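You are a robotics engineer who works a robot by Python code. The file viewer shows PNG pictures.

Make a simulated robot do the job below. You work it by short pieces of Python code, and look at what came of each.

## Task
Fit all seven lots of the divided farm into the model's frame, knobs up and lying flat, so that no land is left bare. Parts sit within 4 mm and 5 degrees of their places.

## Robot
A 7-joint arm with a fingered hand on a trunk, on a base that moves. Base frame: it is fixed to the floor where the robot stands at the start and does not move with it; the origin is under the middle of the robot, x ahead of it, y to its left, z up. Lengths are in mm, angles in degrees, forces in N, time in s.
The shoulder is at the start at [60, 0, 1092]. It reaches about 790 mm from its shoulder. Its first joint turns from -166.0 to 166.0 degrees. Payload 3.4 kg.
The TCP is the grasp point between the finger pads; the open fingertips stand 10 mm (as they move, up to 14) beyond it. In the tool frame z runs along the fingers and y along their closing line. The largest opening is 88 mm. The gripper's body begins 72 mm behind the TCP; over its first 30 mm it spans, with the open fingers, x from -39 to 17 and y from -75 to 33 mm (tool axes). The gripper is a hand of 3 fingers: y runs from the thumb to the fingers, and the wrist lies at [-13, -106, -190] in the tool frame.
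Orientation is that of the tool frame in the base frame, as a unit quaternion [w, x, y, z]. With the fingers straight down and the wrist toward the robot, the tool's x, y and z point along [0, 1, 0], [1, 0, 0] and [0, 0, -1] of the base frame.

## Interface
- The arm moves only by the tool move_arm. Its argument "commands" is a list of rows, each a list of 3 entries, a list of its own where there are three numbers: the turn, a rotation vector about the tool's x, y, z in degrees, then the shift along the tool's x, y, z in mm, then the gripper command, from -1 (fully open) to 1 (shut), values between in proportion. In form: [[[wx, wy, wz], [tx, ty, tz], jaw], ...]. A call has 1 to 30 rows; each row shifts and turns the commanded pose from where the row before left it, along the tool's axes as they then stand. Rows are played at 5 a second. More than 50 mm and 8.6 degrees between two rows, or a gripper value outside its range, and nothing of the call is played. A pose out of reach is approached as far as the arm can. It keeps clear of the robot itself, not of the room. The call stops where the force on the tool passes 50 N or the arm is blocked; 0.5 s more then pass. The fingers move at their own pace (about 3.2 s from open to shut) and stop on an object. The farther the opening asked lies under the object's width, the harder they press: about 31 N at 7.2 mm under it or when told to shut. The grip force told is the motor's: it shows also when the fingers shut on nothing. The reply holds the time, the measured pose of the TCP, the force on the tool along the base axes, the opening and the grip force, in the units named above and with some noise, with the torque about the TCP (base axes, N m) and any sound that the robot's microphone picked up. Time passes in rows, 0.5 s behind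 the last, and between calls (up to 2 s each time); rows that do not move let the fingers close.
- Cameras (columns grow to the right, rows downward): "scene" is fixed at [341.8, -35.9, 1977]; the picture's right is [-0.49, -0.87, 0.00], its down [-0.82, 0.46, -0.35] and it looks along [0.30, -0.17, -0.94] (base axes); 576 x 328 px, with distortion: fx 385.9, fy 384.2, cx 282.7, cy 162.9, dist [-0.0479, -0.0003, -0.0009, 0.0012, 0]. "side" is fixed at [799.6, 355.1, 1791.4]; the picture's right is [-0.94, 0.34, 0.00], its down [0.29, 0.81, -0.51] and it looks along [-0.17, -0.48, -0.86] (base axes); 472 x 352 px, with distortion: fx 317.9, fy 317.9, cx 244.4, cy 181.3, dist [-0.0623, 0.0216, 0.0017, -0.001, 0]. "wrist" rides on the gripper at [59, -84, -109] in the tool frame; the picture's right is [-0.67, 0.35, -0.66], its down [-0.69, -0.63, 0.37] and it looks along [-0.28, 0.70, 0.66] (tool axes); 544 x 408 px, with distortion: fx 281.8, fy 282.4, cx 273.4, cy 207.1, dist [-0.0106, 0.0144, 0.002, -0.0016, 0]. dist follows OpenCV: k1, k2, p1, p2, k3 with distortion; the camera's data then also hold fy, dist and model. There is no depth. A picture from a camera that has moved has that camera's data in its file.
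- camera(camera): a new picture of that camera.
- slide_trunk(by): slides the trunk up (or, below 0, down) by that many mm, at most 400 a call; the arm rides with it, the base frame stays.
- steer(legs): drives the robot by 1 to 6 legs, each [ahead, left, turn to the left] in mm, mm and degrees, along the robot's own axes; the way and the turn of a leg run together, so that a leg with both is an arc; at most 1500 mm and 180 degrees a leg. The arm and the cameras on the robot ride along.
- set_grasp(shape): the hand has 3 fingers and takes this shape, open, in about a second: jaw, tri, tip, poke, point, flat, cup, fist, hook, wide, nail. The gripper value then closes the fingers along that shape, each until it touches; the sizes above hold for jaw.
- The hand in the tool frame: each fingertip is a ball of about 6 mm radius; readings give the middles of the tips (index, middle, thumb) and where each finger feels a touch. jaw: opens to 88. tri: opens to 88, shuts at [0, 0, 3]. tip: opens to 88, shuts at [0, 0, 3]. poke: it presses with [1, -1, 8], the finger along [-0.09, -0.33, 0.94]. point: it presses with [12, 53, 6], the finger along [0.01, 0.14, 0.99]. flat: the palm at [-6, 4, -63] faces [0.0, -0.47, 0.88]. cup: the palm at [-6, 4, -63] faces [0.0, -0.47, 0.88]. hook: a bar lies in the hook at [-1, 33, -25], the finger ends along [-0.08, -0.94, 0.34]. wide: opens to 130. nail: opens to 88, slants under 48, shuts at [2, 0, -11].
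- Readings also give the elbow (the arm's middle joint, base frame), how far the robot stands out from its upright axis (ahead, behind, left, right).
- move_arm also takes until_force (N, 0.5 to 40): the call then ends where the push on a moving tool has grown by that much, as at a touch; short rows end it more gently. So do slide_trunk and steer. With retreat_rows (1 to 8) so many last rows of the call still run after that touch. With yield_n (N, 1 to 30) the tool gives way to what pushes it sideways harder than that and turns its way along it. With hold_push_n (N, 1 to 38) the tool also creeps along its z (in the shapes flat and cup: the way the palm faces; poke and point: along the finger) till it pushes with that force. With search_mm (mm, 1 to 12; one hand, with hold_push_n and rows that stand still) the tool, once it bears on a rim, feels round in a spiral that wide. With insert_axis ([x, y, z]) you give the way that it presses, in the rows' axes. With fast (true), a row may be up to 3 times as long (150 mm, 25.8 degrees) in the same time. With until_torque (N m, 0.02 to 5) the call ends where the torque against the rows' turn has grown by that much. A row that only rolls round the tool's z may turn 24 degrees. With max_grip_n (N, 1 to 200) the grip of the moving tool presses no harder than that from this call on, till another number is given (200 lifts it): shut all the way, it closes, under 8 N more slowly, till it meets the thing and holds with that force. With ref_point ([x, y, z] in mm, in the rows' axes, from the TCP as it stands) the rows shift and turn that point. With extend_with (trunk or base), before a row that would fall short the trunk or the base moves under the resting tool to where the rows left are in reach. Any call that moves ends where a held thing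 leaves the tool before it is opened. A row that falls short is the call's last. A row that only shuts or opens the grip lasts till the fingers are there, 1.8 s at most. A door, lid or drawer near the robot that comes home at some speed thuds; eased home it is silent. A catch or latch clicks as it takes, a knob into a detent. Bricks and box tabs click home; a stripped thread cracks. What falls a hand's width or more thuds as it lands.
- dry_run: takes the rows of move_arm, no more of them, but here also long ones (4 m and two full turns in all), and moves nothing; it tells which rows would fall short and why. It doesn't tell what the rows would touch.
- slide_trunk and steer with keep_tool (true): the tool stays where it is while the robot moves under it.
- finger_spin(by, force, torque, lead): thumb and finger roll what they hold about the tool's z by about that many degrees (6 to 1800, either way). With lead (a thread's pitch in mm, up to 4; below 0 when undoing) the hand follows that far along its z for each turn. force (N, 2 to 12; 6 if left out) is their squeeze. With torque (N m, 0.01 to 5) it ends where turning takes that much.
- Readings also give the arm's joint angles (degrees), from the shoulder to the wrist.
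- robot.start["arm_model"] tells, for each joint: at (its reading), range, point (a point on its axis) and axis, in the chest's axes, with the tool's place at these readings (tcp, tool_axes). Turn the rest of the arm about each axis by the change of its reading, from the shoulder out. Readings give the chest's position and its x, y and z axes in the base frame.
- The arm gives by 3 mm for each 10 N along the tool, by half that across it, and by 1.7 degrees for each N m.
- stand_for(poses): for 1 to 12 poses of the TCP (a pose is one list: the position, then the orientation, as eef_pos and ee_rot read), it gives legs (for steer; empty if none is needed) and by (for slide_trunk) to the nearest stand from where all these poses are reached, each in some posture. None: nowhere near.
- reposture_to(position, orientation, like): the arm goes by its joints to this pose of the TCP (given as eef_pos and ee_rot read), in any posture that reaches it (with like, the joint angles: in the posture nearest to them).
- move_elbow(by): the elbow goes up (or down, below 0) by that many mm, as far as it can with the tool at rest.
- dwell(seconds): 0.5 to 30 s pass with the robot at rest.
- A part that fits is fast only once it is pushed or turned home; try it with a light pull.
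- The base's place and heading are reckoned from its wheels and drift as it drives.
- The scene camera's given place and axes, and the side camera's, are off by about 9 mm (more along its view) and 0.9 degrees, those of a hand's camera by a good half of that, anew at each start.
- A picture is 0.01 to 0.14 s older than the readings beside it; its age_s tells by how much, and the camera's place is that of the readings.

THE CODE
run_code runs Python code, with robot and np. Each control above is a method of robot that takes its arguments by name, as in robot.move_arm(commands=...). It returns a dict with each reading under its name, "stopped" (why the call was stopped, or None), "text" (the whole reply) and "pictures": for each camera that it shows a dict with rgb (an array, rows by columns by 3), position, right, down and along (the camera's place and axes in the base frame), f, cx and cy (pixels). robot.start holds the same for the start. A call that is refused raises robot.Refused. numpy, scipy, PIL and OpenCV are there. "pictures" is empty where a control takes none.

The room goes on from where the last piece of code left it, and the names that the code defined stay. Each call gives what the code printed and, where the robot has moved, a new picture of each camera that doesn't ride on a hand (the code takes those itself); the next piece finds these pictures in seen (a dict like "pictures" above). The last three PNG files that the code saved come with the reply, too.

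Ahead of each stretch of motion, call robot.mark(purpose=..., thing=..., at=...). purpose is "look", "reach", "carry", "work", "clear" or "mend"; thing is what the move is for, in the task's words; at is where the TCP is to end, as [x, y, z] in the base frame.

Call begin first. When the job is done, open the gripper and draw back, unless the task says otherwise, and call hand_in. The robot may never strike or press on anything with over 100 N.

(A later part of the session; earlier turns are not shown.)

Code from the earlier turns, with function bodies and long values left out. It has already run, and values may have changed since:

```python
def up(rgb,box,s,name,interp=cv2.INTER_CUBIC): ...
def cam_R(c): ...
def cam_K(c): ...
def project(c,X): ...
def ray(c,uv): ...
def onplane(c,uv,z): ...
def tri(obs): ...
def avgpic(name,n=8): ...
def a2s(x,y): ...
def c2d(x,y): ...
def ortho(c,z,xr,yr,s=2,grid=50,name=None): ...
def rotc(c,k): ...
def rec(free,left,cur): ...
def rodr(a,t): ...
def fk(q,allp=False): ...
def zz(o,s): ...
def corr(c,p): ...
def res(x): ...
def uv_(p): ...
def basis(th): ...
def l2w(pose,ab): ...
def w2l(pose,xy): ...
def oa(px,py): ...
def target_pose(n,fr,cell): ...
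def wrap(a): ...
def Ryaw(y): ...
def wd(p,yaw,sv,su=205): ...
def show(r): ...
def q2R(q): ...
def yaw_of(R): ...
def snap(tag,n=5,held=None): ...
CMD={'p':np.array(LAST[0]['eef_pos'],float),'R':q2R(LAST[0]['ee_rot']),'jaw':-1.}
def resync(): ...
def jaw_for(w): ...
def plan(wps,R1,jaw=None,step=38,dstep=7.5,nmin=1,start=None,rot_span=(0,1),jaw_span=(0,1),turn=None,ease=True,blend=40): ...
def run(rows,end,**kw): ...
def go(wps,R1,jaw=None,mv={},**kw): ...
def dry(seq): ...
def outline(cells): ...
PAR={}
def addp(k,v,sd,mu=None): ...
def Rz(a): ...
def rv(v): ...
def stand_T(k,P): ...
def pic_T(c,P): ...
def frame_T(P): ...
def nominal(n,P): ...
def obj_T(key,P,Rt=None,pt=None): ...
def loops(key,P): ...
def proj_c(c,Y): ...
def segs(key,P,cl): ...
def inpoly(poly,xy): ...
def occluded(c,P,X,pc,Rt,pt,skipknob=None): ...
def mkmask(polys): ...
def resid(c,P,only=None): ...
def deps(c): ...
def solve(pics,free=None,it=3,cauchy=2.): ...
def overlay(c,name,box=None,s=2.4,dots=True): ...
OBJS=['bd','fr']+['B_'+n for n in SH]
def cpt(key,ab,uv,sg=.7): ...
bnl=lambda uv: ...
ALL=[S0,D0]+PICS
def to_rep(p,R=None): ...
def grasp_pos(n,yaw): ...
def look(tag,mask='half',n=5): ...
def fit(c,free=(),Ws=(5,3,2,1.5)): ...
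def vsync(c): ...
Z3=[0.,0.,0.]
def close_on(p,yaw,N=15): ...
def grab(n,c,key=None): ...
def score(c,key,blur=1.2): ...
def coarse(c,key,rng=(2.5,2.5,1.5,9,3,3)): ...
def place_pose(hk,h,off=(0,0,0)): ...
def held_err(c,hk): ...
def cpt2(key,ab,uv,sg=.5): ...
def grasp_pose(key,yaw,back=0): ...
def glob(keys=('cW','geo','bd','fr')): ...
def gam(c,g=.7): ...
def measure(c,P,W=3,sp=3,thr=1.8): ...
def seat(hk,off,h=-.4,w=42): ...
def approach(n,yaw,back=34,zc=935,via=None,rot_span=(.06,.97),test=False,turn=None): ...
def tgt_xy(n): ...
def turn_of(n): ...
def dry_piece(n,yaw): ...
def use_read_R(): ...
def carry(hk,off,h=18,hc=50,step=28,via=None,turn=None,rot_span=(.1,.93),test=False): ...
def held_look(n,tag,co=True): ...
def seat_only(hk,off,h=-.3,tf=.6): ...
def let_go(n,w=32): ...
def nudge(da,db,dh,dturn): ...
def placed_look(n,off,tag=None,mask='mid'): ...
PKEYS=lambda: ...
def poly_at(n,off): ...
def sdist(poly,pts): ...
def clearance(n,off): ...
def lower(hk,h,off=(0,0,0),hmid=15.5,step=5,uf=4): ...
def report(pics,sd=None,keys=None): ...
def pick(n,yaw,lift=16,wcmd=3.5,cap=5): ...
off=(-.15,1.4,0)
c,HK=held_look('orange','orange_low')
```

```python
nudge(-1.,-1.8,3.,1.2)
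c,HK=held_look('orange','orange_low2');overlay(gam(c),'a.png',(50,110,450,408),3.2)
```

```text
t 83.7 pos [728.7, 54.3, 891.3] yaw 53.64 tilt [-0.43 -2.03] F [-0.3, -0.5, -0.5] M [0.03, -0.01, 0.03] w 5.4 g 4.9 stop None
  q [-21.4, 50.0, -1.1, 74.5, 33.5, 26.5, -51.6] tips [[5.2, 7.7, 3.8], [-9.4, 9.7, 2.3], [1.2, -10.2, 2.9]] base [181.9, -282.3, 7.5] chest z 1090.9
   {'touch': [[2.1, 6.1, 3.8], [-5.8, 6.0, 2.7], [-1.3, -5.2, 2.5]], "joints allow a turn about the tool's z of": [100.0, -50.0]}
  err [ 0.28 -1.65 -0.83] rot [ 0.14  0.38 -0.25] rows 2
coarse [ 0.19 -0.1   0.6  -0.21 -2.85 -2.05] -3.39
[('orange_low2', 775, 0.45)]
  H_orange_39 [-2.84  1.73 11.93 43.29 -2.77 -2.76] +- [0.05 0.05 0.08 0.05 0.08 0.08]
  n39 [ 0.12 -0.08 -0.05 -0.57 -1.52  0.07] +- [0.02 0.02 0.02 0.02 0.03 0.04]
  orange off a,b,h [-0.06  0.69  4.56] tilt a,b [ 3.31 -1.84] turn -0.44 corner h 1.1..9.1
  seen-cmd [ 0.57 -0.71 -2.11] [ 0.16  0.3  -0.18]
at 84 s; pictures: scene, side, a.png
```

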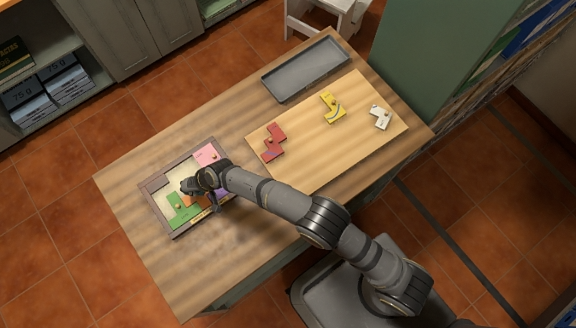

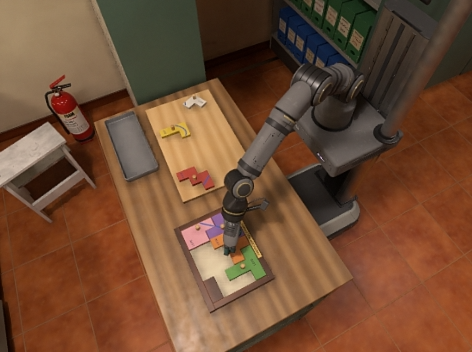

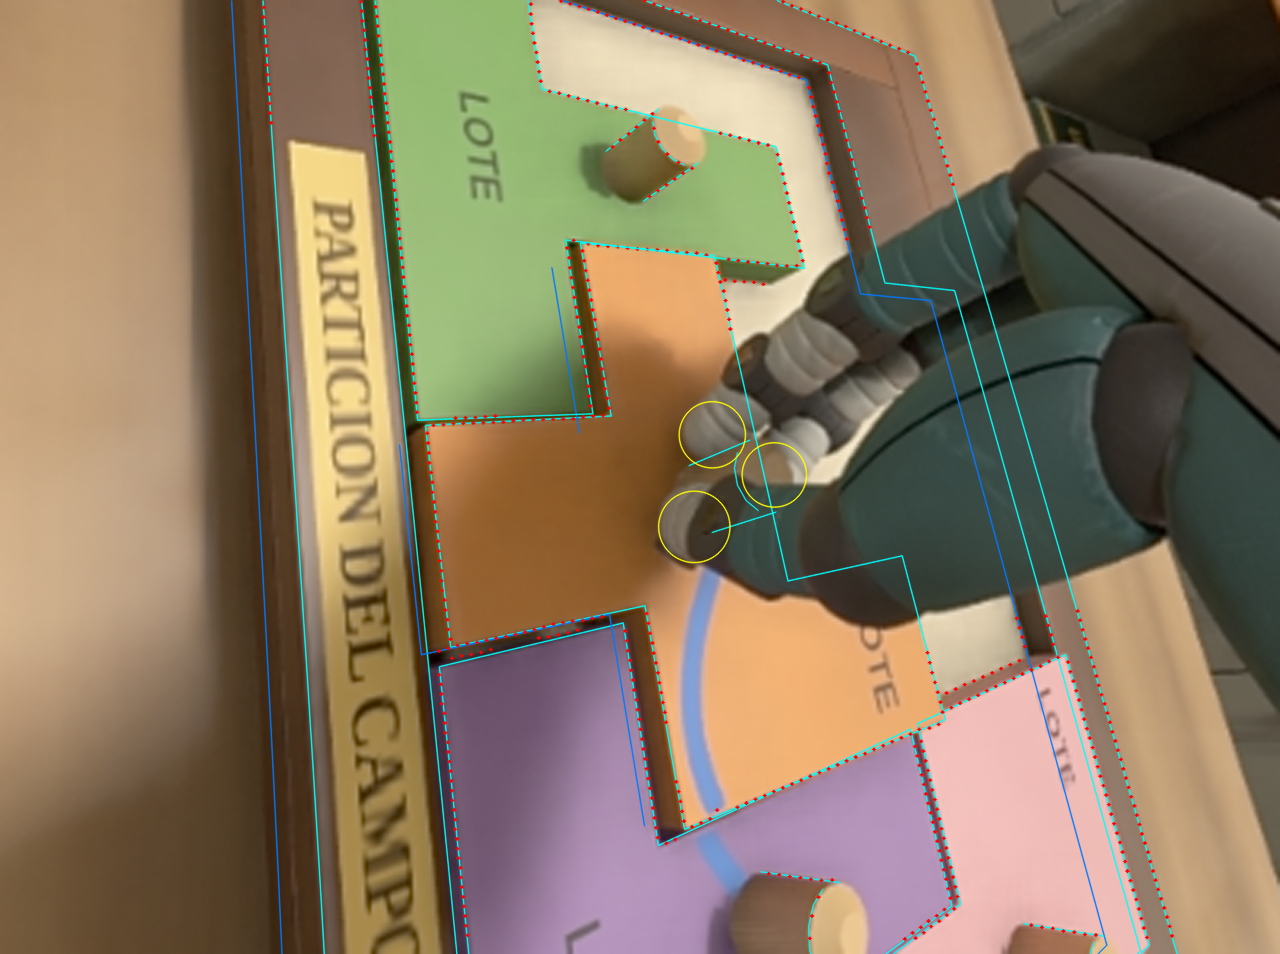

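```python
r=seat_only(HK,(.7,-1.2,0),h=-.3,tf=.7)
c,HK=held_look('orange','orange_seat');d,w=held_err(c,HK)
if d[2]<1.3 and max(abs(w[:2]))<1.6:
    let_go('orange',30)
    c,PK=placed_look('orange',(d[0],d[1],w[2]));overlay(gam(c),'a.png',(50,60,450,408),3.2)
```

```text
t 85.7 pos [727.0, 51.9, 885.7] yaw 54.36 tilt [-2.46 -0.53] F [2.4, 0.4, -0.5] M [0.01, -0.03, -0.02] w 7.9 g 4.7 stop None
  q [-18.9, 51.1, 1.1, 73.6, 34.8, 28.2, -53.5] tips [[4.4, 8.7, 2.8], [-9.3, 9.9, 3.4], [0.6, -9.5, 1.4]] base [181.9, -282.3, 7.5] chest z 1090.9
   {'touch': [[2.1, 6.0, 3.0], [-6.0, 7.0, 2.9], [-0.4, -5.0, 2.5]], "joints allow a turn about the tool's z of": [100.0, -40.0]}
  err [-1.41 -1.7   0.38] rot [-0.08 -0.24  0.15] rows 3
coarse [-0.08  0.6  -0.31  0.06 -1.63 -1.43] -3.77
[('orange_seat', 837, 0.47)]
  H_orange_40 [-2.97  2.15 11.25 43.26 -2.53 -1.71] +- [0.05 0.05 0.08 0.05 0.08 0.08]
  n40 [ 0.01 -0.03 -0.   -1.14 -0.28  0.09] +- [0.02 0.02 0.01 0.02 0.02 0.03]
  orange off a,b,h [ 0.38 -0.97  0.73] tilt a,b [0.54 0.46] turn -0.04 corner h 0.1..1.3
  seen-cmd [-0.36 -0.02  0.35] [-0.08 -0.31  0.  ]
  orange off a,b,h [ 0.38 -0.97  0.73] tilt a,b [0.54 0.46] turn -0.04 corner h 0.1..1.3
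t 87.1 pos [726.4, 52.6, 885.4] yaw 54.22 tilt [-2.49 -0.64] F [-0.2, -0.9, 0.3] M [0.01, 0.01, -0.02] w 29.8 g 0.1 stop None
  q [-18.9, 51.0, 1.1, 73.7, 34.7, 28.3, -53.5] tips [[4.8, 20.9, 3.0], [-9.1, 20.8, 3.1], [-0.4, -20.5, 1.9]] base [181.9, -282.3, 7.5] chest z 1090.9
   {'mean force': [0.99, 0.12, 0.06], "joints allow a turn about the tool's z of": [100.0, -40.0]}
  err [-1.65 -0.98 -0.27] rot [-0.12  0.1   0.01] rows 1
[('orange_set', 777, 0.5)]
  P_orange_41 [ 0.47 -0.9  -0.13] +- [0.03 0.03 0.04]
  n41 [-0.02 -0.1  -0.16 -0.27 -1.97 -0.53] +- [0.02 0.02 0.01 0.02 0.02 0.03]
  seen-cmd [-0.87 -0.26 -0.09] [-0.03  0.08  0.05]
at 87 s; pictures: scene, side, a.png
```

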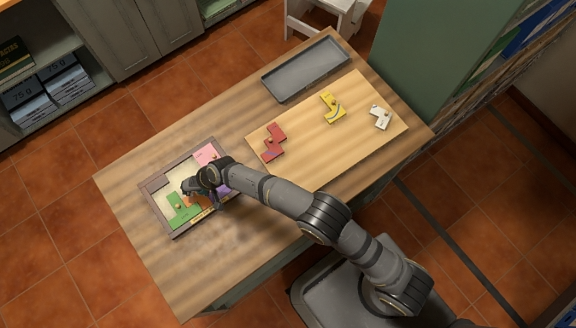

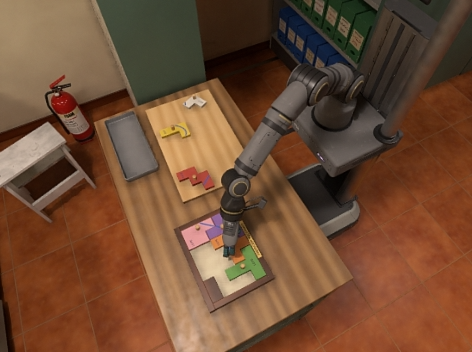

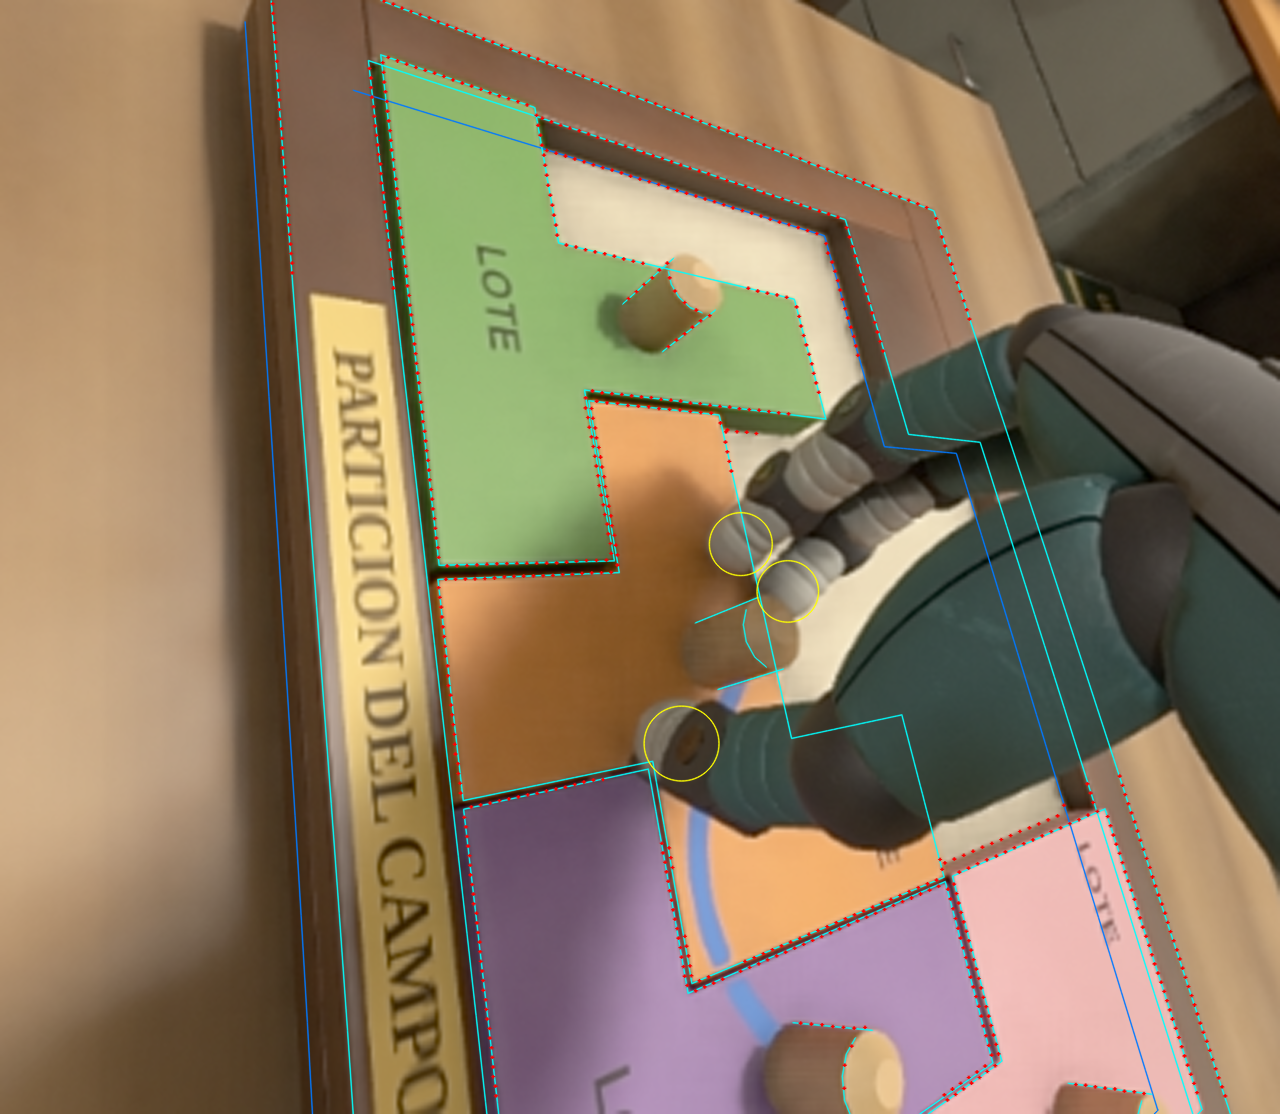

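```python
def renew(c):
    # placed lots may have been nudged: give each a fresh pose from this picture on
    for i,k in enumerate(OBJS):
        if k[0]=='P':
            nk='P_%s_%dr'%(k.split('_')[1],c['id']);addp(nk,PAR[k],[.25,.25,.25]);OBJS[i]=nk
    c['objs']=list(OBJS);fit(c,PKEYS(),Ws=(2,1.5));ALL.append(c);glob(['geo','fr']+PKEYS());vsync(c)
renew(c)
dry_piece('red',42)
use_read_R()
c=approach('red',42,back=36,zc=936)
```

```text
[('orange_set', 777, 0.43)]
  P_pink_41r [-0.38  0.81  0.49] +- [0.08 0.12 0.08]
  P_purple_41r [ 0.49 -0.8   0.03] +- [0.08 0.1  0.05]
  P_orange_41r [ 0.47 -0.75 -0.03] +- [0.07 0.07 0.05]
  P_green_41r [-0.62 -0.11 -0.15] +- [0.06 0.04 0.05]
  n41 [ 0.03 -0.05 -0.07 -0.07 -1.97 -0.62] +- [0.02 0.02 0.04 0.06 0.07 0.05]
[('orange_set', 777, 0.43)]
  geo [33.99  0.54 11.55  6.43 18.17] +- [0.02 0.01 0.02 0.01 0.04]
  fr [765.82  58.7    7.52 862.06   8.69   0.78  17.62] +- [0.23 0.21 0.03 0.39 0.02 0.03 0.03]
  P_pink_41r [-0.41  0.79  0.48] +- [0.08 0.12 0.08]
  P_purple_41r [ 0.46 -0.78  0.03] +- [0.08 0.1  0.05]
  P_orange_41r [ 0.47 -0.73 -0.04] +- [0.07 0.07 0.05]
  P_green_41r [-0.6  -0.09 -0.16] +- [0.07 0.05 0.05]
  seen-cmd [ 0.18  0.19 -0.07] [0.04 0.06 0.1 ]
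red turn 1.9835678393267244 wrist 464.5617787032668 551.0630120215851
7 every row is in reach
fingertips at the last pose, as now bent (base frame): [[811.0, 81.0, 882.0], [820.0, 71.0, 882.0], [784.0, 48.0, 883.0]]
10 every row is in reach
fingertips at the last pose, as now bent (base frame): [[786.0, -195.0, 920.0], [795.0, -205.0, 920.0], [758.0, -227.0, 921.0]]
t 90.4 pos [773.5, -212.5, 923.2] yaw 42.35 tilt [-0.31  0.14] F [-0.5, 0.3, 0.0] M [-0.01, -0.02, -0.01] w 40.7 g 0.1 stop None
  q [12.8, 40.1, 2.6, 86.0, 44.6, 35.2, -78.5] tips [[5.0, 26.2, 3.1], [-8.4, 26.9, 2.6], [-0.3, -26.6, 2.7]] base [181.9, -282.3, 7.5] chest z 1091.5
   {"joints allow a turn about the tool's z of": [140.0, -60.0]}
  err [-0.09 -0.47 -1.25] rot [0.14 0.31 0.35] rows 10
[('red_pre', 715, 0.57)]
  n42 [ 0.08 -0.03  0.03  0.18  0.06  0.6 ] +- [0.02 0.02 0.01 0.04 0.03 0.06]
[('red_pre', 714, 0.49)]
  cW [-0.74 -0.3   0.27 -4.22 -3.2  -9.24] +- [0.03 0.02 0.03 0.25 0.22 0.33]
  geo [33.99  0.54 11.54  6.43 18.16] +- [0.02 0.01 0.02 0.01 0.03]
  B_red [ 775.02 -212.74    5.5 ] +- [0.19 0.18 0.04]
  seen-cmd [ 1.44 -0.29 -0.77] [0.06 0.22 0.26]
at 90 s; pictures: scene, side, a.png
```

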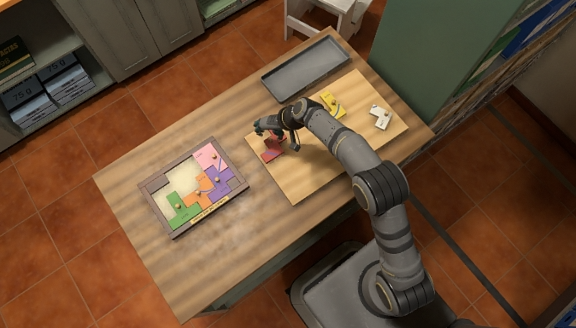

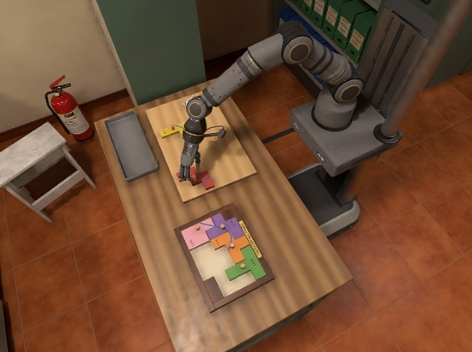

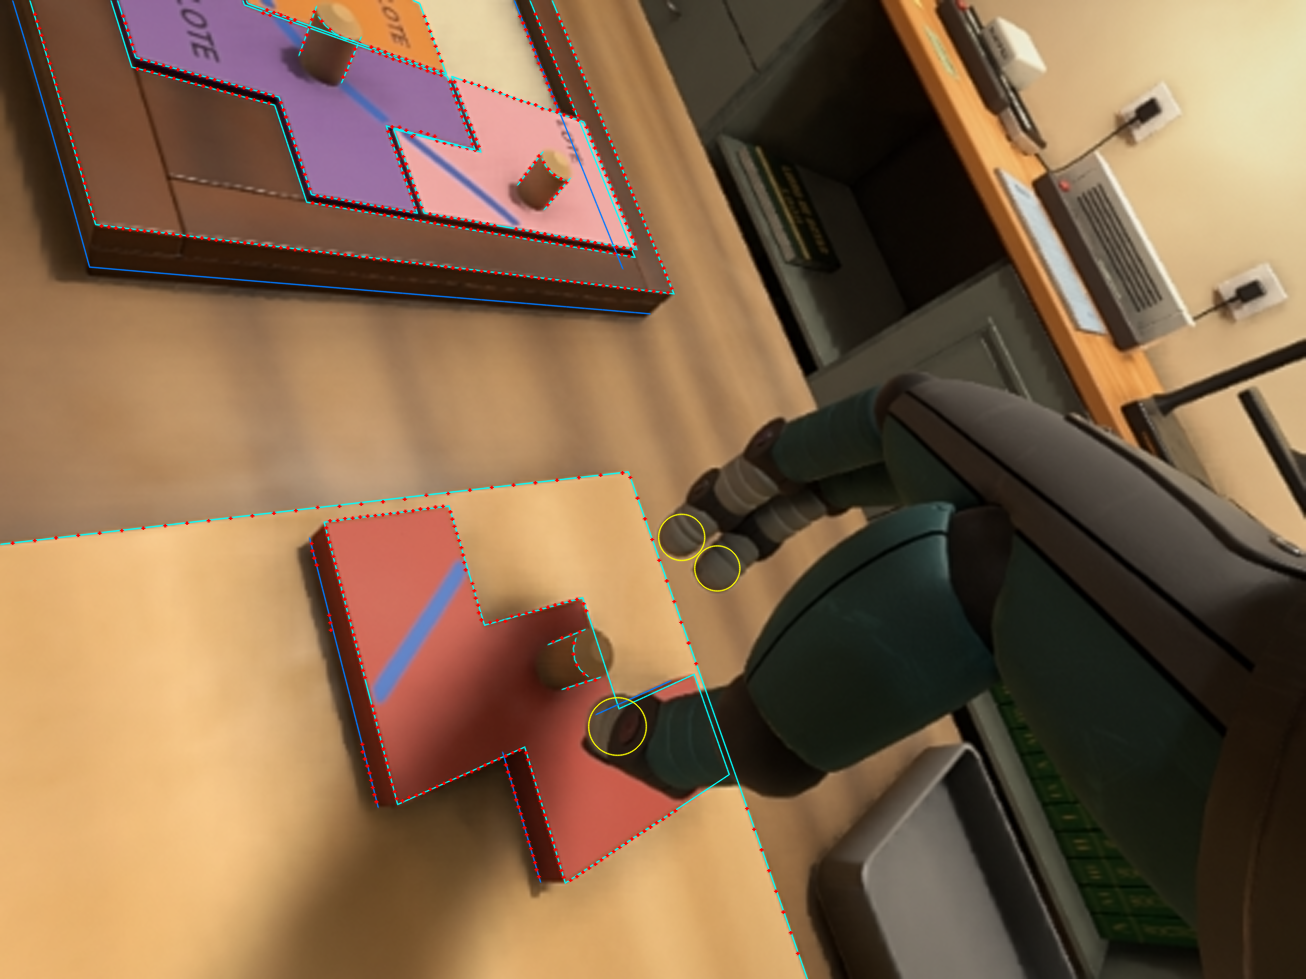

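```python
c,HK=pick('red',42)
def best_off(n):
    from scipy.optimize import minimize
    f=lambda o:-min(min(clearance(n,(o[0],o[1],o[2]+d)).values()) for d in(-.7,.7))
    o=minimize(f,[0,.1,0],method='Nelder-Mead',options=dict(initial_simplex=[[0,0,0],[.6,0,0],[0,.6,0],[0,0,.4]],maxfev=120)).x
    print(n,'best',o,clearance(n,o));return tuple(o)
off=best_off('red')
```

```text
t 93.3 pos [773.0, -212.0, 888.6] yaw 41.84 tilt [ 0.21 -0.09] F [0.2, 0.7, -0.4] M [0.05, -0.02, -0.01] w 5.8 g 3.4 stop None
  q [14.8, 43.7, 5.6, 87.5, 47.3, 30.0, -83.5] tips [[4.5, 5.5, 4.1], [-8.9, 8.9, 3.4], [0.9, -10.5, 2.0]] base [181.9, -282.3, 7.5] chest z 1091.5
   {'mean force': [-0.13, 0.06, 0.07], 'touch': [[2.3, 3.7, 3.6], [-7.3, 4.4, 2.5], [-0.9, -6.7, 2.4]], "joints allow a turn about the tool's z of": [140.0, -60.0]}
  err [-0.5   0.09  0.09] rot [-0.09 -0.21 -0.16] rows 7
[('red_shut', 400, 0.39)]
  n43 [ 0.02 -0.13 -0.06  0.36  0.12  0.45] +- [0.03 0.03 0.03 0.11 0.07 0.11]
  expected [ -2.64   0.58  12.62 -36.31   0.     0.  ]
coarse [ 0.5  -1.09 -0.15 -0.69  0.42  0.55] -3.01
[('red_shut', 619, 0.37)]
  H_red_43 [ -3.23  -0.44  12.47 -36.96   0.17   0.33] +- [0.04 0.04 0.07 0.04 0.11 0.06]
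  n43 [ 0.02 -0.13 -0.06  0.36  0.12  0.45] +- [0.03 0.03 0.03 0.11 0.07 0.11]
  seen-cmd [-0.71  1.   -0.09] [-0.26 -0.2  -0.19]
t 94.4 pos [772.6, -212.8, 904.7] yaw 41.84 tilt [ 0.21 -0.09] F [-0.2, 0.9, -0.6] M [-0.02, 0.03, 0.0] w 5.1 g 3.7 stop None
  q [14.1, 41.7, 4.6, 87.7, 46.1, 31.6, -81.4] tips [[4.5, 5.5, 4.1], [-8.9, 8.9, 3.4], [0.9, -10.5, 2.0]] base [181.9, -282.3, 7.5] chest z 1091.5
   {'touch': [[2.5, 2.9, 4.2], [-6.5, 5.6, 2.6], [-1.7, -6.6, 1.7]], "joints allow a turn about the tool's z of": [140.0, -60.0]}
  err [-0.19 -1.71  0.28] rot [ 0.17 -0.01  0.04] rows 4
coarse [-0.11 -0.1  -0.09 -0.34 -0.7   0.16] -2.99
[('red_lift', 673, 0.37)]
  H_red_44 [ -3.3   -0.61  12.55 -37.54   0.2    0.09] +- [0.04 0.04 0.07 0.04 0.12 0.06]
  n44 [-0.01 -0.02 -0.1   0.1   0.77 -1.27] +- [0.03 0.03 0.03 0.1  0.07 0.12]
  red off a,b,h [272.17 -61.54  17.97] tilt a,b [-0.04 -0.32] turn -3.30 corner h 17.7..18.3
  seen-cmd [-0.34 -0.63 -0.3 ] [ 0.   -0.   -0.01]
red best [-0.48 -0.24  0.45] {'wall': 1.11, 'pink': 1.3, 'purple': 2.81, 'orange': 1.11, 'green': 1.08}
at 94 s; pictures: scene, side, a.png
```

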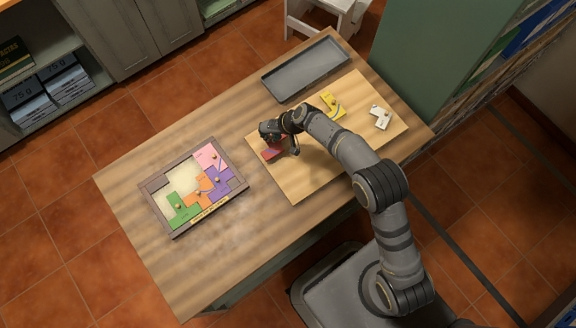

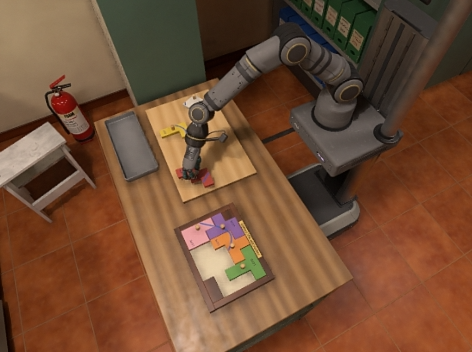

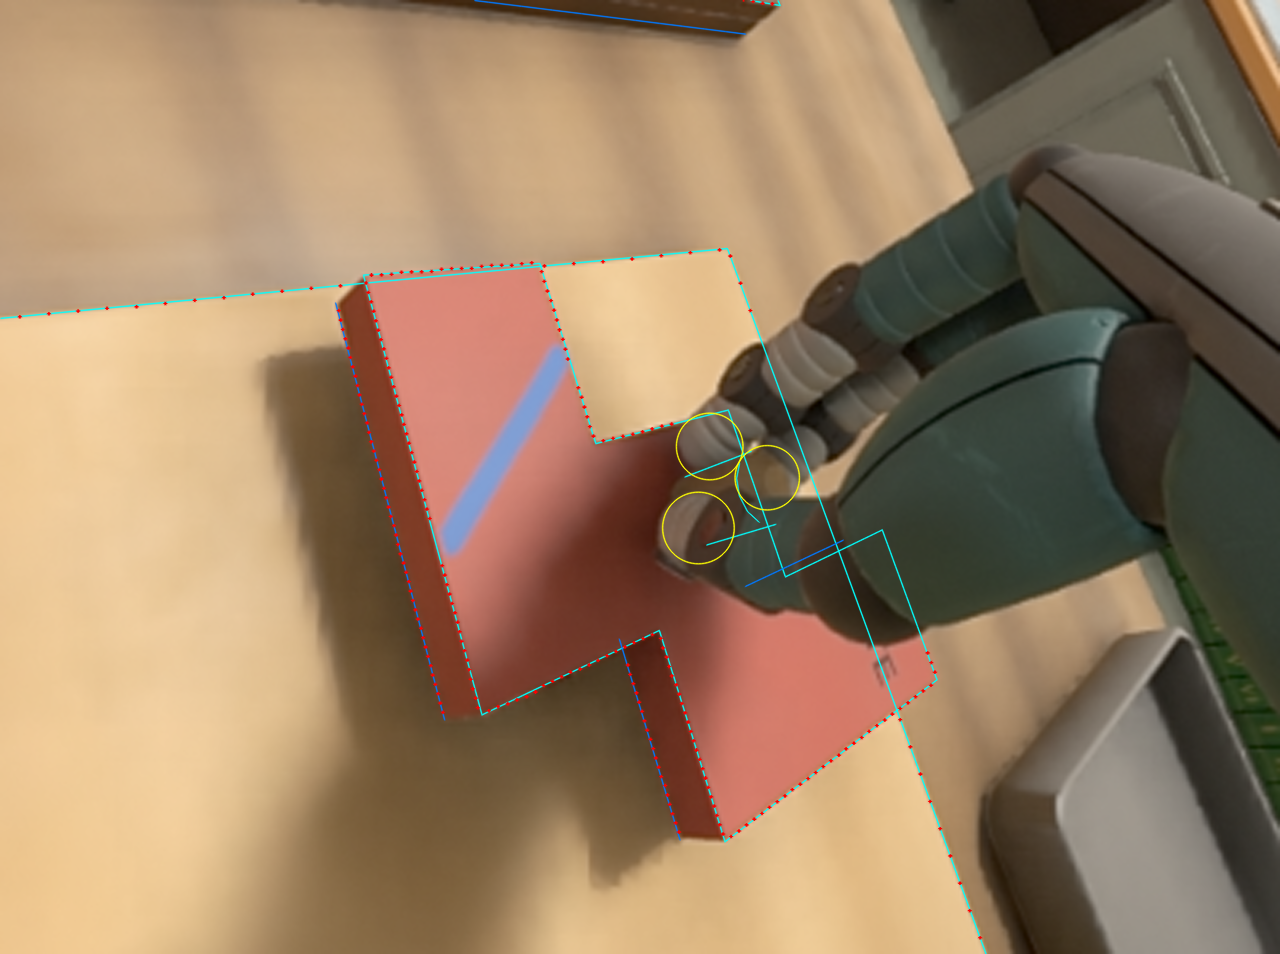

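```python
off=(-.5,-.1,.35)
c,HK=carry(HK,off,h=23,hc=50,step=30)
def align(hk,off,h=14.):
    p,R=place_pose(hk,h,off);rows,e=plan([p],R,step=4,dstep=2.5,ease=False,rot_span=(0,.6));run(rows,e)
    n=hk.split('_')[1];c,hk=held_look(n,n+'_aligned');d,w=held_err(c,hk);print(clearance(n,(d[0],d[1],w[2])));overlay(gam(c),'b.png',(50,110,450,408),3.2);return c,hk
if c is not None:
    ALL.append(c);glob(['geo','fr']+PKEYS());held_err(c,HK);vsync(c);off=best_off('red')
    c,HK=align(HK,off,14.5)
```

```text
12 every row is in reach
fingertips at the last pose, as now bent (base frame): [[798.0, 73.0, 906.0], [810.0, 66.0, 907.0], [789.0, 58.0, 908.0]]
t 97.7 pos [796.9, 66.0, 909.9] yaw 45.23 tilt [0.17 0.42] F [-0.2, 0.2, -0.1] M [0.02, 0.01, -0.01] w 5.1 g 3.5 stop None
  q [-22.9, 63.2, -8.8, 48.0, 31.2, 35.9, -36.0] tips [[4.5, 5.5, 4.1], [-8.9, 8.9, 3.4], [0.9, -10.5, 2.0]] base [181.9, -282.3, 7.5] chest z 1090.9
   {'touch': [[1.7, 2.7, 3.6], [-6.9, 5.5, 2.2], [-1.2, -6.6, 1.8]], "joints allow a turn about the tool's z of": [60.0, -20.0]}
  err [-0.4  -0.4   0.74] rot [ 0.35  0.04 -0.22] rows 12
coarse [-0.2   0.1   0.35 -0.37  0.37 -0.2 ] -3.29
[('red_hover', 1012, 0.64)]
  H_red_45 [ -3.34  -0.56  12.66 -37.79   0.1   -0.28] +- [0.04 0.04 0.07 0.05 0.11 0.07]
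  n45 [ 0.02 -0.04  0.09  0.96  1.06 -1.04] +- [0.02 0.02 0.01 0.02 0.02 0.03]
  red off a,b,h [-1.26  0.91 23.45] tilt a,b [0.32 0.23] turn 0.06 corner h 23.1..23.7
  seen-cmd [0.79 0.72 0.59] [ 0.47  0.05 -0.03]
[('red_hover', 1014, 0.6)]
  geo [33.98  0.55 11.54  6.42 18.15] +- [0.02 0.01 0.02 0.01 0.03]
  fr [765.74  58.58   7.57 862.09   8.72   0.7   17.56] +- [0.22 0.2  0.03 0.38 0.02 0.02 0.03]
  P_pink_41r [-0.27  0.77  0.41] +- [0.05 0.06 0.06]
  P_purple_41r [ 0.63 -0.67  0.01] +- [0.04 0.05 0.03]
  P_orange_41r [ 0.65 -0.7  -0.02] +- [0.04 0.04 0.03]
  P_green_41r [-0.5  -0.   -0.24] +- [0.04 0.04 0.03]
  red off a,b,h [-1.25  0.86 23.5 ] tilt a,b [0.32 0.22] turn 0.03 corner h 23.2..23.7
  seen-cmd [-0.12 -0.11  0.08] [-0.02  0.01 -0.03]
red best [-0.52 -0.27  0.29] {'wall': 1.26, 'pink': 1.26, 'purple': 2.79, 'orange': 1.26, 'green': 0.96}
t 98.9 pos [795.8, 64.5, 901.5] yaw 45.84 tilt [-0.11  0.04] F [0.3, 0.2, -0.3] M [-0.01, 0.01, 0.0] w 5.1 g 3.9 stop None
  q [-22.7, 64.3, -8.5, 47.5, 31.0, 35.9, -36.6] tips [[4.5, 5.5, 4.1], [-8.9, 8.9, 3.4], [0.9, -10.5, 2.0]] base [181.9, -282.3, 7.5] chest z 1090.9
   {'touch': [[1.9, 2.8, 3.6], [-7.0, 5.0, 2.5], [-1.2, -7.1, 1.9]], "joints allow a turn about the tool's z of": [60.0, -20.0]}
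  err [-1.25 -1.74  0.67] rot [-0.21 -0.03  0.2 ] rows 3
coarse [-0.3   0.08  0.26 -0.05 -0.09 -0.07] -3.29
[('red_aligned', 1040, 0.55)]
  H_red_46 [ -3.4   -0.54  12.71 -37.85   0.14  -0.28] +- [0.04 0.04 0.07 0.04 0.11 0.06]
  n46 [-0.07  0.02  0.1  -0.55 -0.41 -0.02] +- [0.02 0.02 0.01 0.02 0.02 0.03]
  red off a,b,h [ 0.48  0.08 14.96] tilt a,b [-0.   -0.31] turn 0.49 corner h 14.7..15.2
  seen-cmd [ 0.45 -0.83  0.48] [-0.27 -0.07  0.25]
  red off a,b,h [ 0.48  0.08 14.96] tilt a,b [-0.   -0.31] turn 0.49 corner h 14.7..15.2
{'wall': 0.75, 'pink': 0.33, 'purple': 2.54, 'orange': 0.85, 'green': 2.03}
at 99 s; pictures: scene, side, a.png, b.png
```

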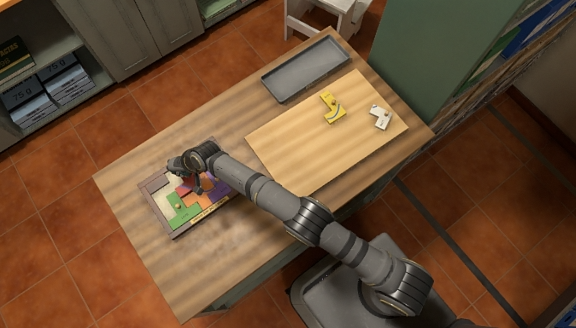

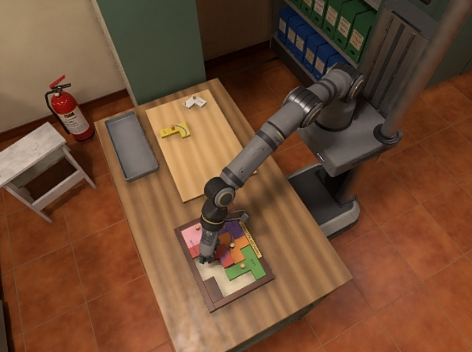

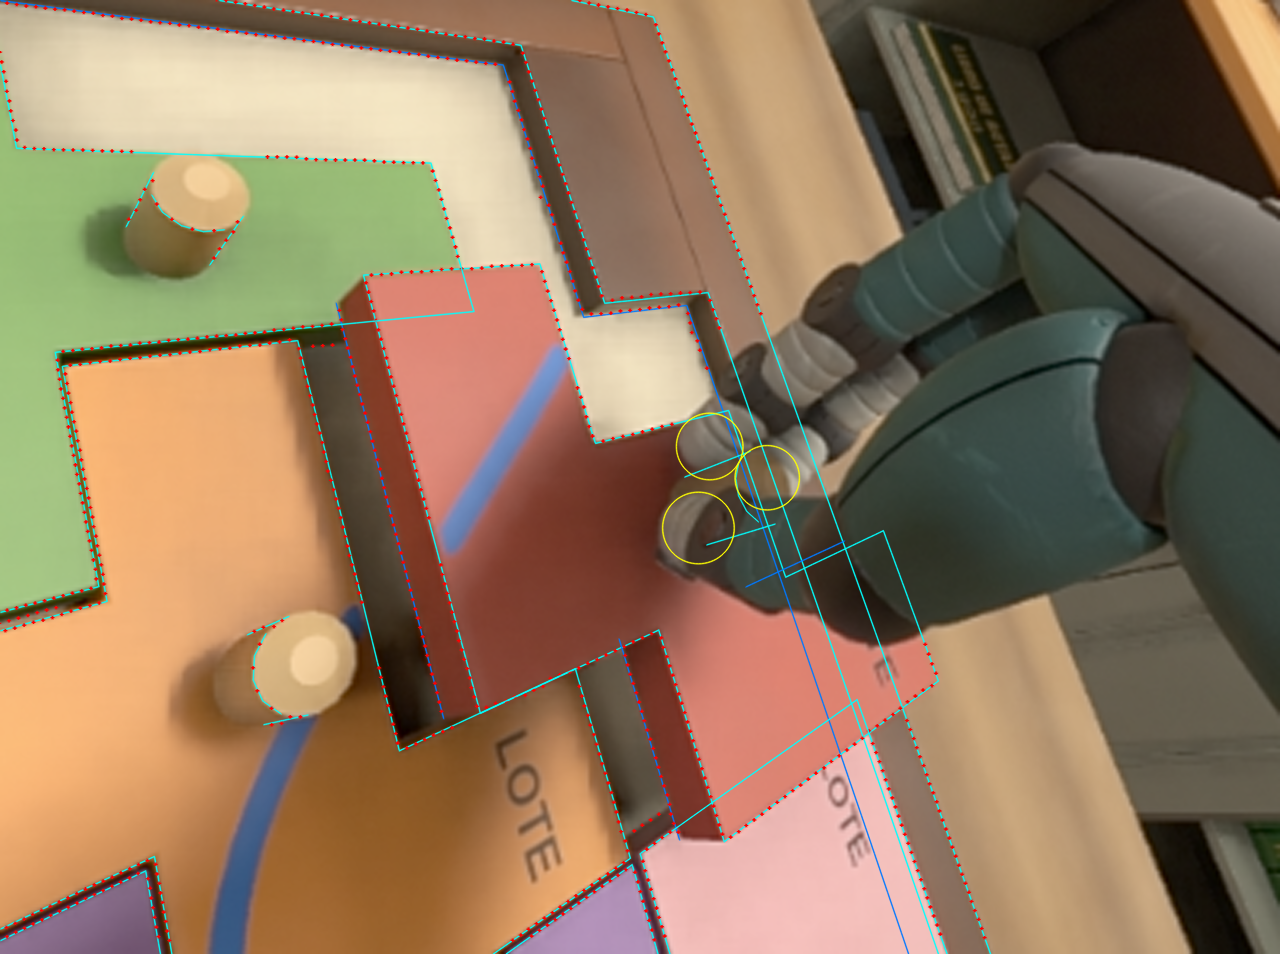

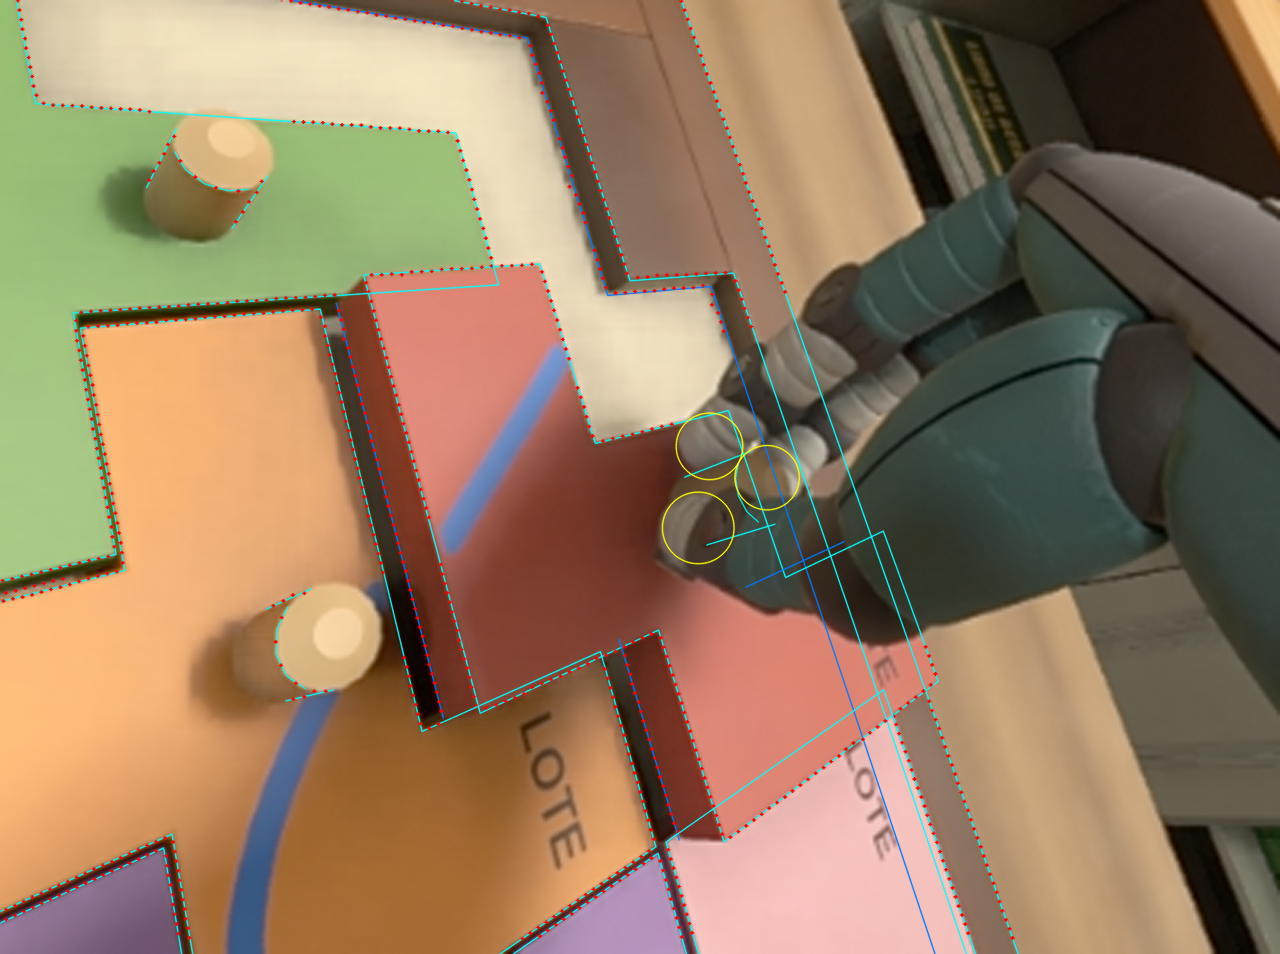

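```python
r=lower(HK,4,(-.35,-.2,.35),hmid=14,uf=3)
c,HK=held_look('red','red_low');overlay(gam(c),'a.png',(50,110,450,408),3.2)
```

```text
t 100.5 pos [795.5, 65.0, 889.9] yaw 45.95 tilt [0.04 0.11] F [0.4, 0.3, -1.8] M [0.0, 0.03, -0.05] w 5.1 g 3.2 stop None
  q [-22.5, 65.3, -8.0, 47.6, 31.1, 34.8, -37.1] tips [[4.5, 5.5, 4.1], [-8.9, 8.9, 3.4], [0.9, -10.5, 2.0]] base [181.9, -282.3, 7.5] chest z 1090.9
   {'touch': [[2.5, 2.8, 4.5], [-7.1, 4.9, 3.3], [-0.9, -7.1, 1.9]], "joints allow a turn about the tool's z of": [60.0, -20.0]}
  err [-1.64 -1.07 -0.46] rot [-0.19 -0.15  0.19] rows 5
coarse [ 0.16 -0.2  -0.05 -0.23  0.48 -0.29] -3.49
[('red_low', 1016, 0.53)]
  H_red_47 [ -3.59  -0.46  12.87 -37.8   -0.01  -0.33] +- [0.04 0.04 0.07 0.04 0.11 0.06]
  n47 [0.06 0.03 0.11 0.14 0.05 0.19] +- [0.01 0.02 0.01 0.01 0.02 0.02]
  red off a,b,h [-0.3  -0.26  3.86] tilt a,b [ 0.12 -0.21] turn 0.52 corner h 3.6..4.1
  seen-cmd [-0.27  0.1   0.01] [-0.26 -0.01  0.12]
at 100 s; pictures: scene, side, a.png
```

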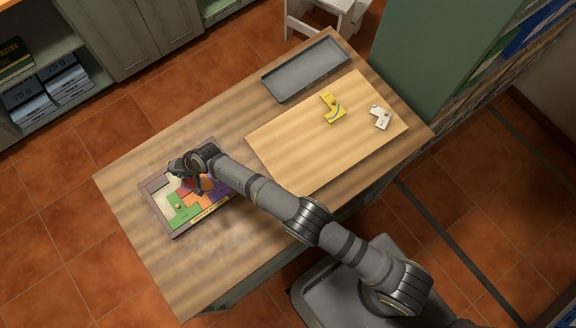

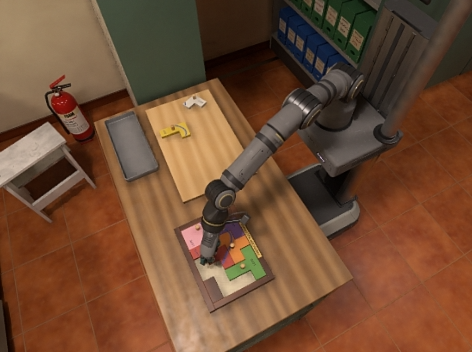

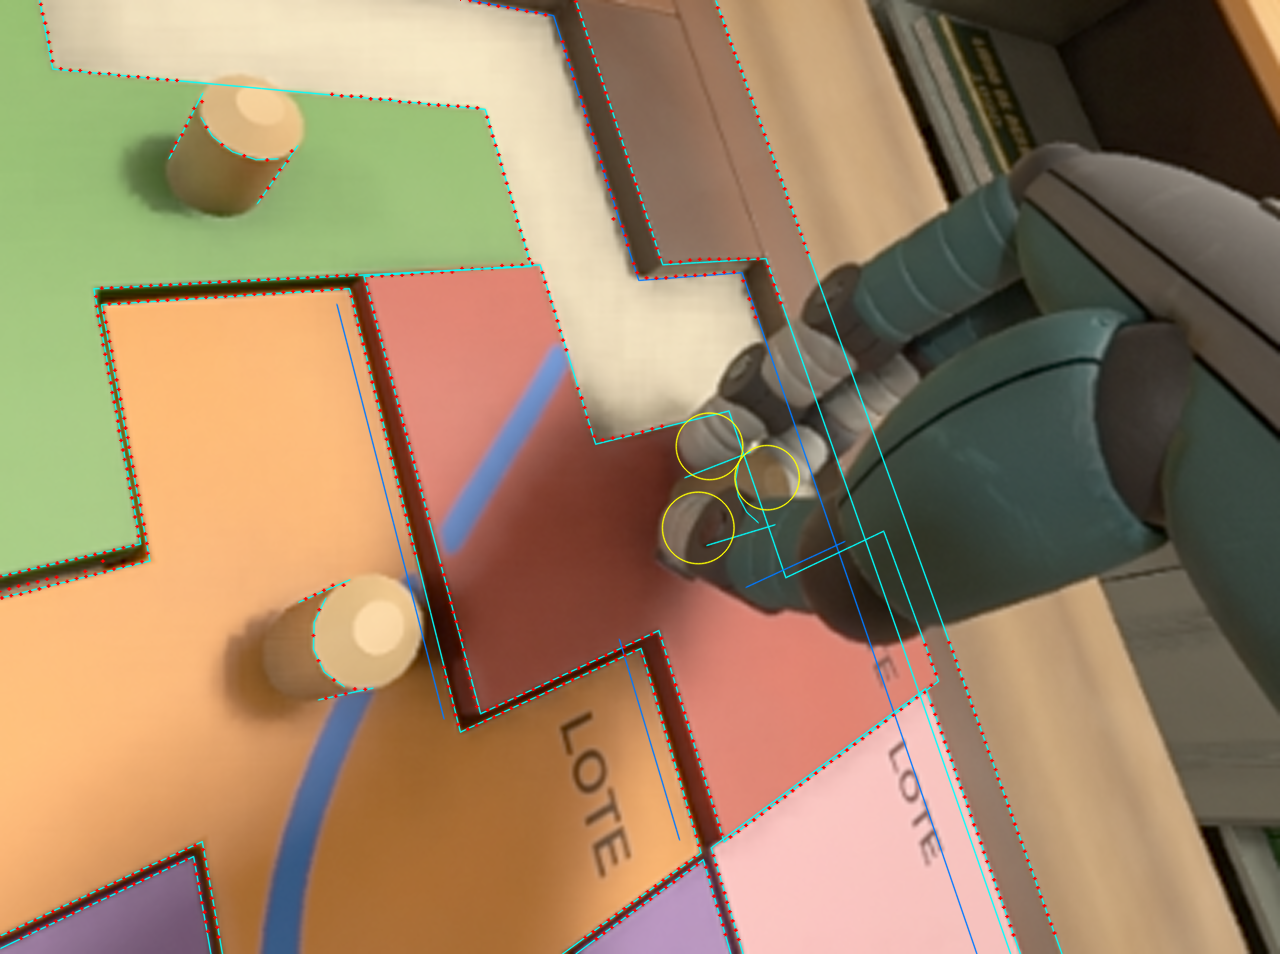

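```python
def finish(hk,off,w=28):
    n=hk.split('_')[1];r=seat_only(hk,off,h=-.4,tf=.7)
    c,hk=held_look(n,n+'_seat');d,ww=held_err(c,hk)
    if d[2]<1.3 and max(abs(ww[:2]))<1.6:
        let_go(n,w)
        c,hk=placed_look(n,(d[0],d[1],ww[2]));renew(c)
    overlay(gam(c),'a.png',(50,60,450,408),3.2);return c,hk
c,HK=finish(HK,(1.5,-1.6,0))
```

```text
t 101.2 pos [795.4, 63.8, 887.1] yaw 45.23 tilt [-0.4   0.54] F [-0.9, 0.4, -1.3] M [-0.03, -0.02, -0.01] w 4.5 g 3.2 stop None
  q [-22.3, 65.0, -7.7, 48.9, 31.5, 33.9, -37.1] tips [[4.5, 5.5, 4.1], [-8.9, 8.9, 3.4], [0.1, -10.8, 2.6]] base [181.9, -282.3, 7.5] chest z 1090.9
   {'touch': [[1.3, 4.0, 4.3], [-6.8, 4.7, 3.4], [-1.7, -5.8, 2.9]], "joints allow a turn about the tool's z of": [60.0, -20.0]}
  err [-0.44 -0.37  0.98] rot [ 0.37  0.23 -0.14] rows 2
coarse [ 0.12 -0.88 -1.01  0.39 -0.78  0.13] -3.37
[('red_seat', 1029, 0.63)]
  H_red_48 [ -3.94   0.05  12.89 -38.08   1.34  -1.02] +- [0.04 0.05 0.07 0.04 0.12 0.06]
  n48 [ 0.09  0.07  0.07  0.24 -1.18  0.16] +- [0.01 0.02 0.01 0.01 0.01 0.02]
  red off a,b,h [ 1.39 -1.39 -0.03] tilt a,b [-0.8  -1.23] turn -0.40 corner h -0.9..1.3
  seen-cmd [-0.22  0.25  0.41] [ 0.19  0.25 -0.12]
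  red off a,b,h [ 1.39 -1.39 -0.03] tilt a,b [-0.8  -1.23] turn -0.40 corner h -0.9..1.3
t 102.7 pos [795.3, 63.5, 887.1] yaw 45.23 tilt [-0.44  0.43] F [0.1, -1.0, 0.6] M [0.03, -0.01, 0.01] w 25.8 g 0.1 stop None
  q [-22.3, 65.1, -7.7, 48.8, 31.5, 33.9, -37.1] tips [[5.0, 19.9, 3.5], [-9.8, 20.0, 3.2], [0.2, -21.3, 2.4]] base [181.9, -282.3, 7.5] chest z 1090.9
   {'mean force': [0.13, 0.01, 0.06], "joints allow a turn about the tool's z of": [60.0, -20.0]}
  err [-0.32 -0.92  0.57] rot [ 0.08  0.02 -0.02] rows 1
[('red_set', 1007, 0.71)]
  P_red_49 [ 1.23 -0.97  0.02] +- [0.03 0.03 0.04]
  n49 [ 0.12  0.09  0.1   0.31 -1.18  0.04] +- [0.01 0.02 0.01 0.01 0.01 0.02]
  seen-cmd [-0.08 -0.27 -0.08] [-0.01  0.04  0.03]
[('red_set', 1005, 0.61)]
  P_red_49r [ 1.2  -1.04 -0.04] +- [0.05 0.07 0.05]
  P_pink_49r [0.48 0.47 0.28] +- [0.06 0.11 0.11]
  P_purple_49r [ 0.45 -0.73 -0.07] +- [0.05 0.09 0.04]
  P_orange_49r [ 0.53 -0.77 -0.09] +- [0.05 0.07 0.03]
  P_green_49r [-0.59  0.01 -0.28] +- [0.04 0.06 0.03]
  n49 [ 0.11  0.07  0.03  0.26 -1.14 -0.01] +- [0.02 0.02 0.03 0.07 0.05 0.03]
[('red_set', 1006, 0.6)]
  geo [33.99  0.56 11.56  6.42 18.13] +- [0.02 0.01 0.02 0.01 0.03]
  fr [765.68  58.65   7.57 862.09   8.74   0.7   17.57] +- [0.22 0.2  0.03 0.38 0.02 0.02 0.03]
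  P_red_49r [ 1.19 -1.06 -0.04] +- [0.05 0.07 0.05]
  P_pink_49r [0.45 0.45 0.29] +- [0.06 0.11 0.11]
  P_purple_49r [ 0.43 -0.73 -0.07] +- [0.05 0.1  0.04]
  P_orange_49r [ 0.52 -0.78 -0.09] +- [0.05 0.07 0.03]
  P_green_49r [-0.59  0.02 -0.28] +- [0.05 0.06 0.04]
  seen-cmd [-0.07  0.14 -0.06] [-0.01 -0.02 -0.07]
at 103 s; pictures: scene, side, a.png
```

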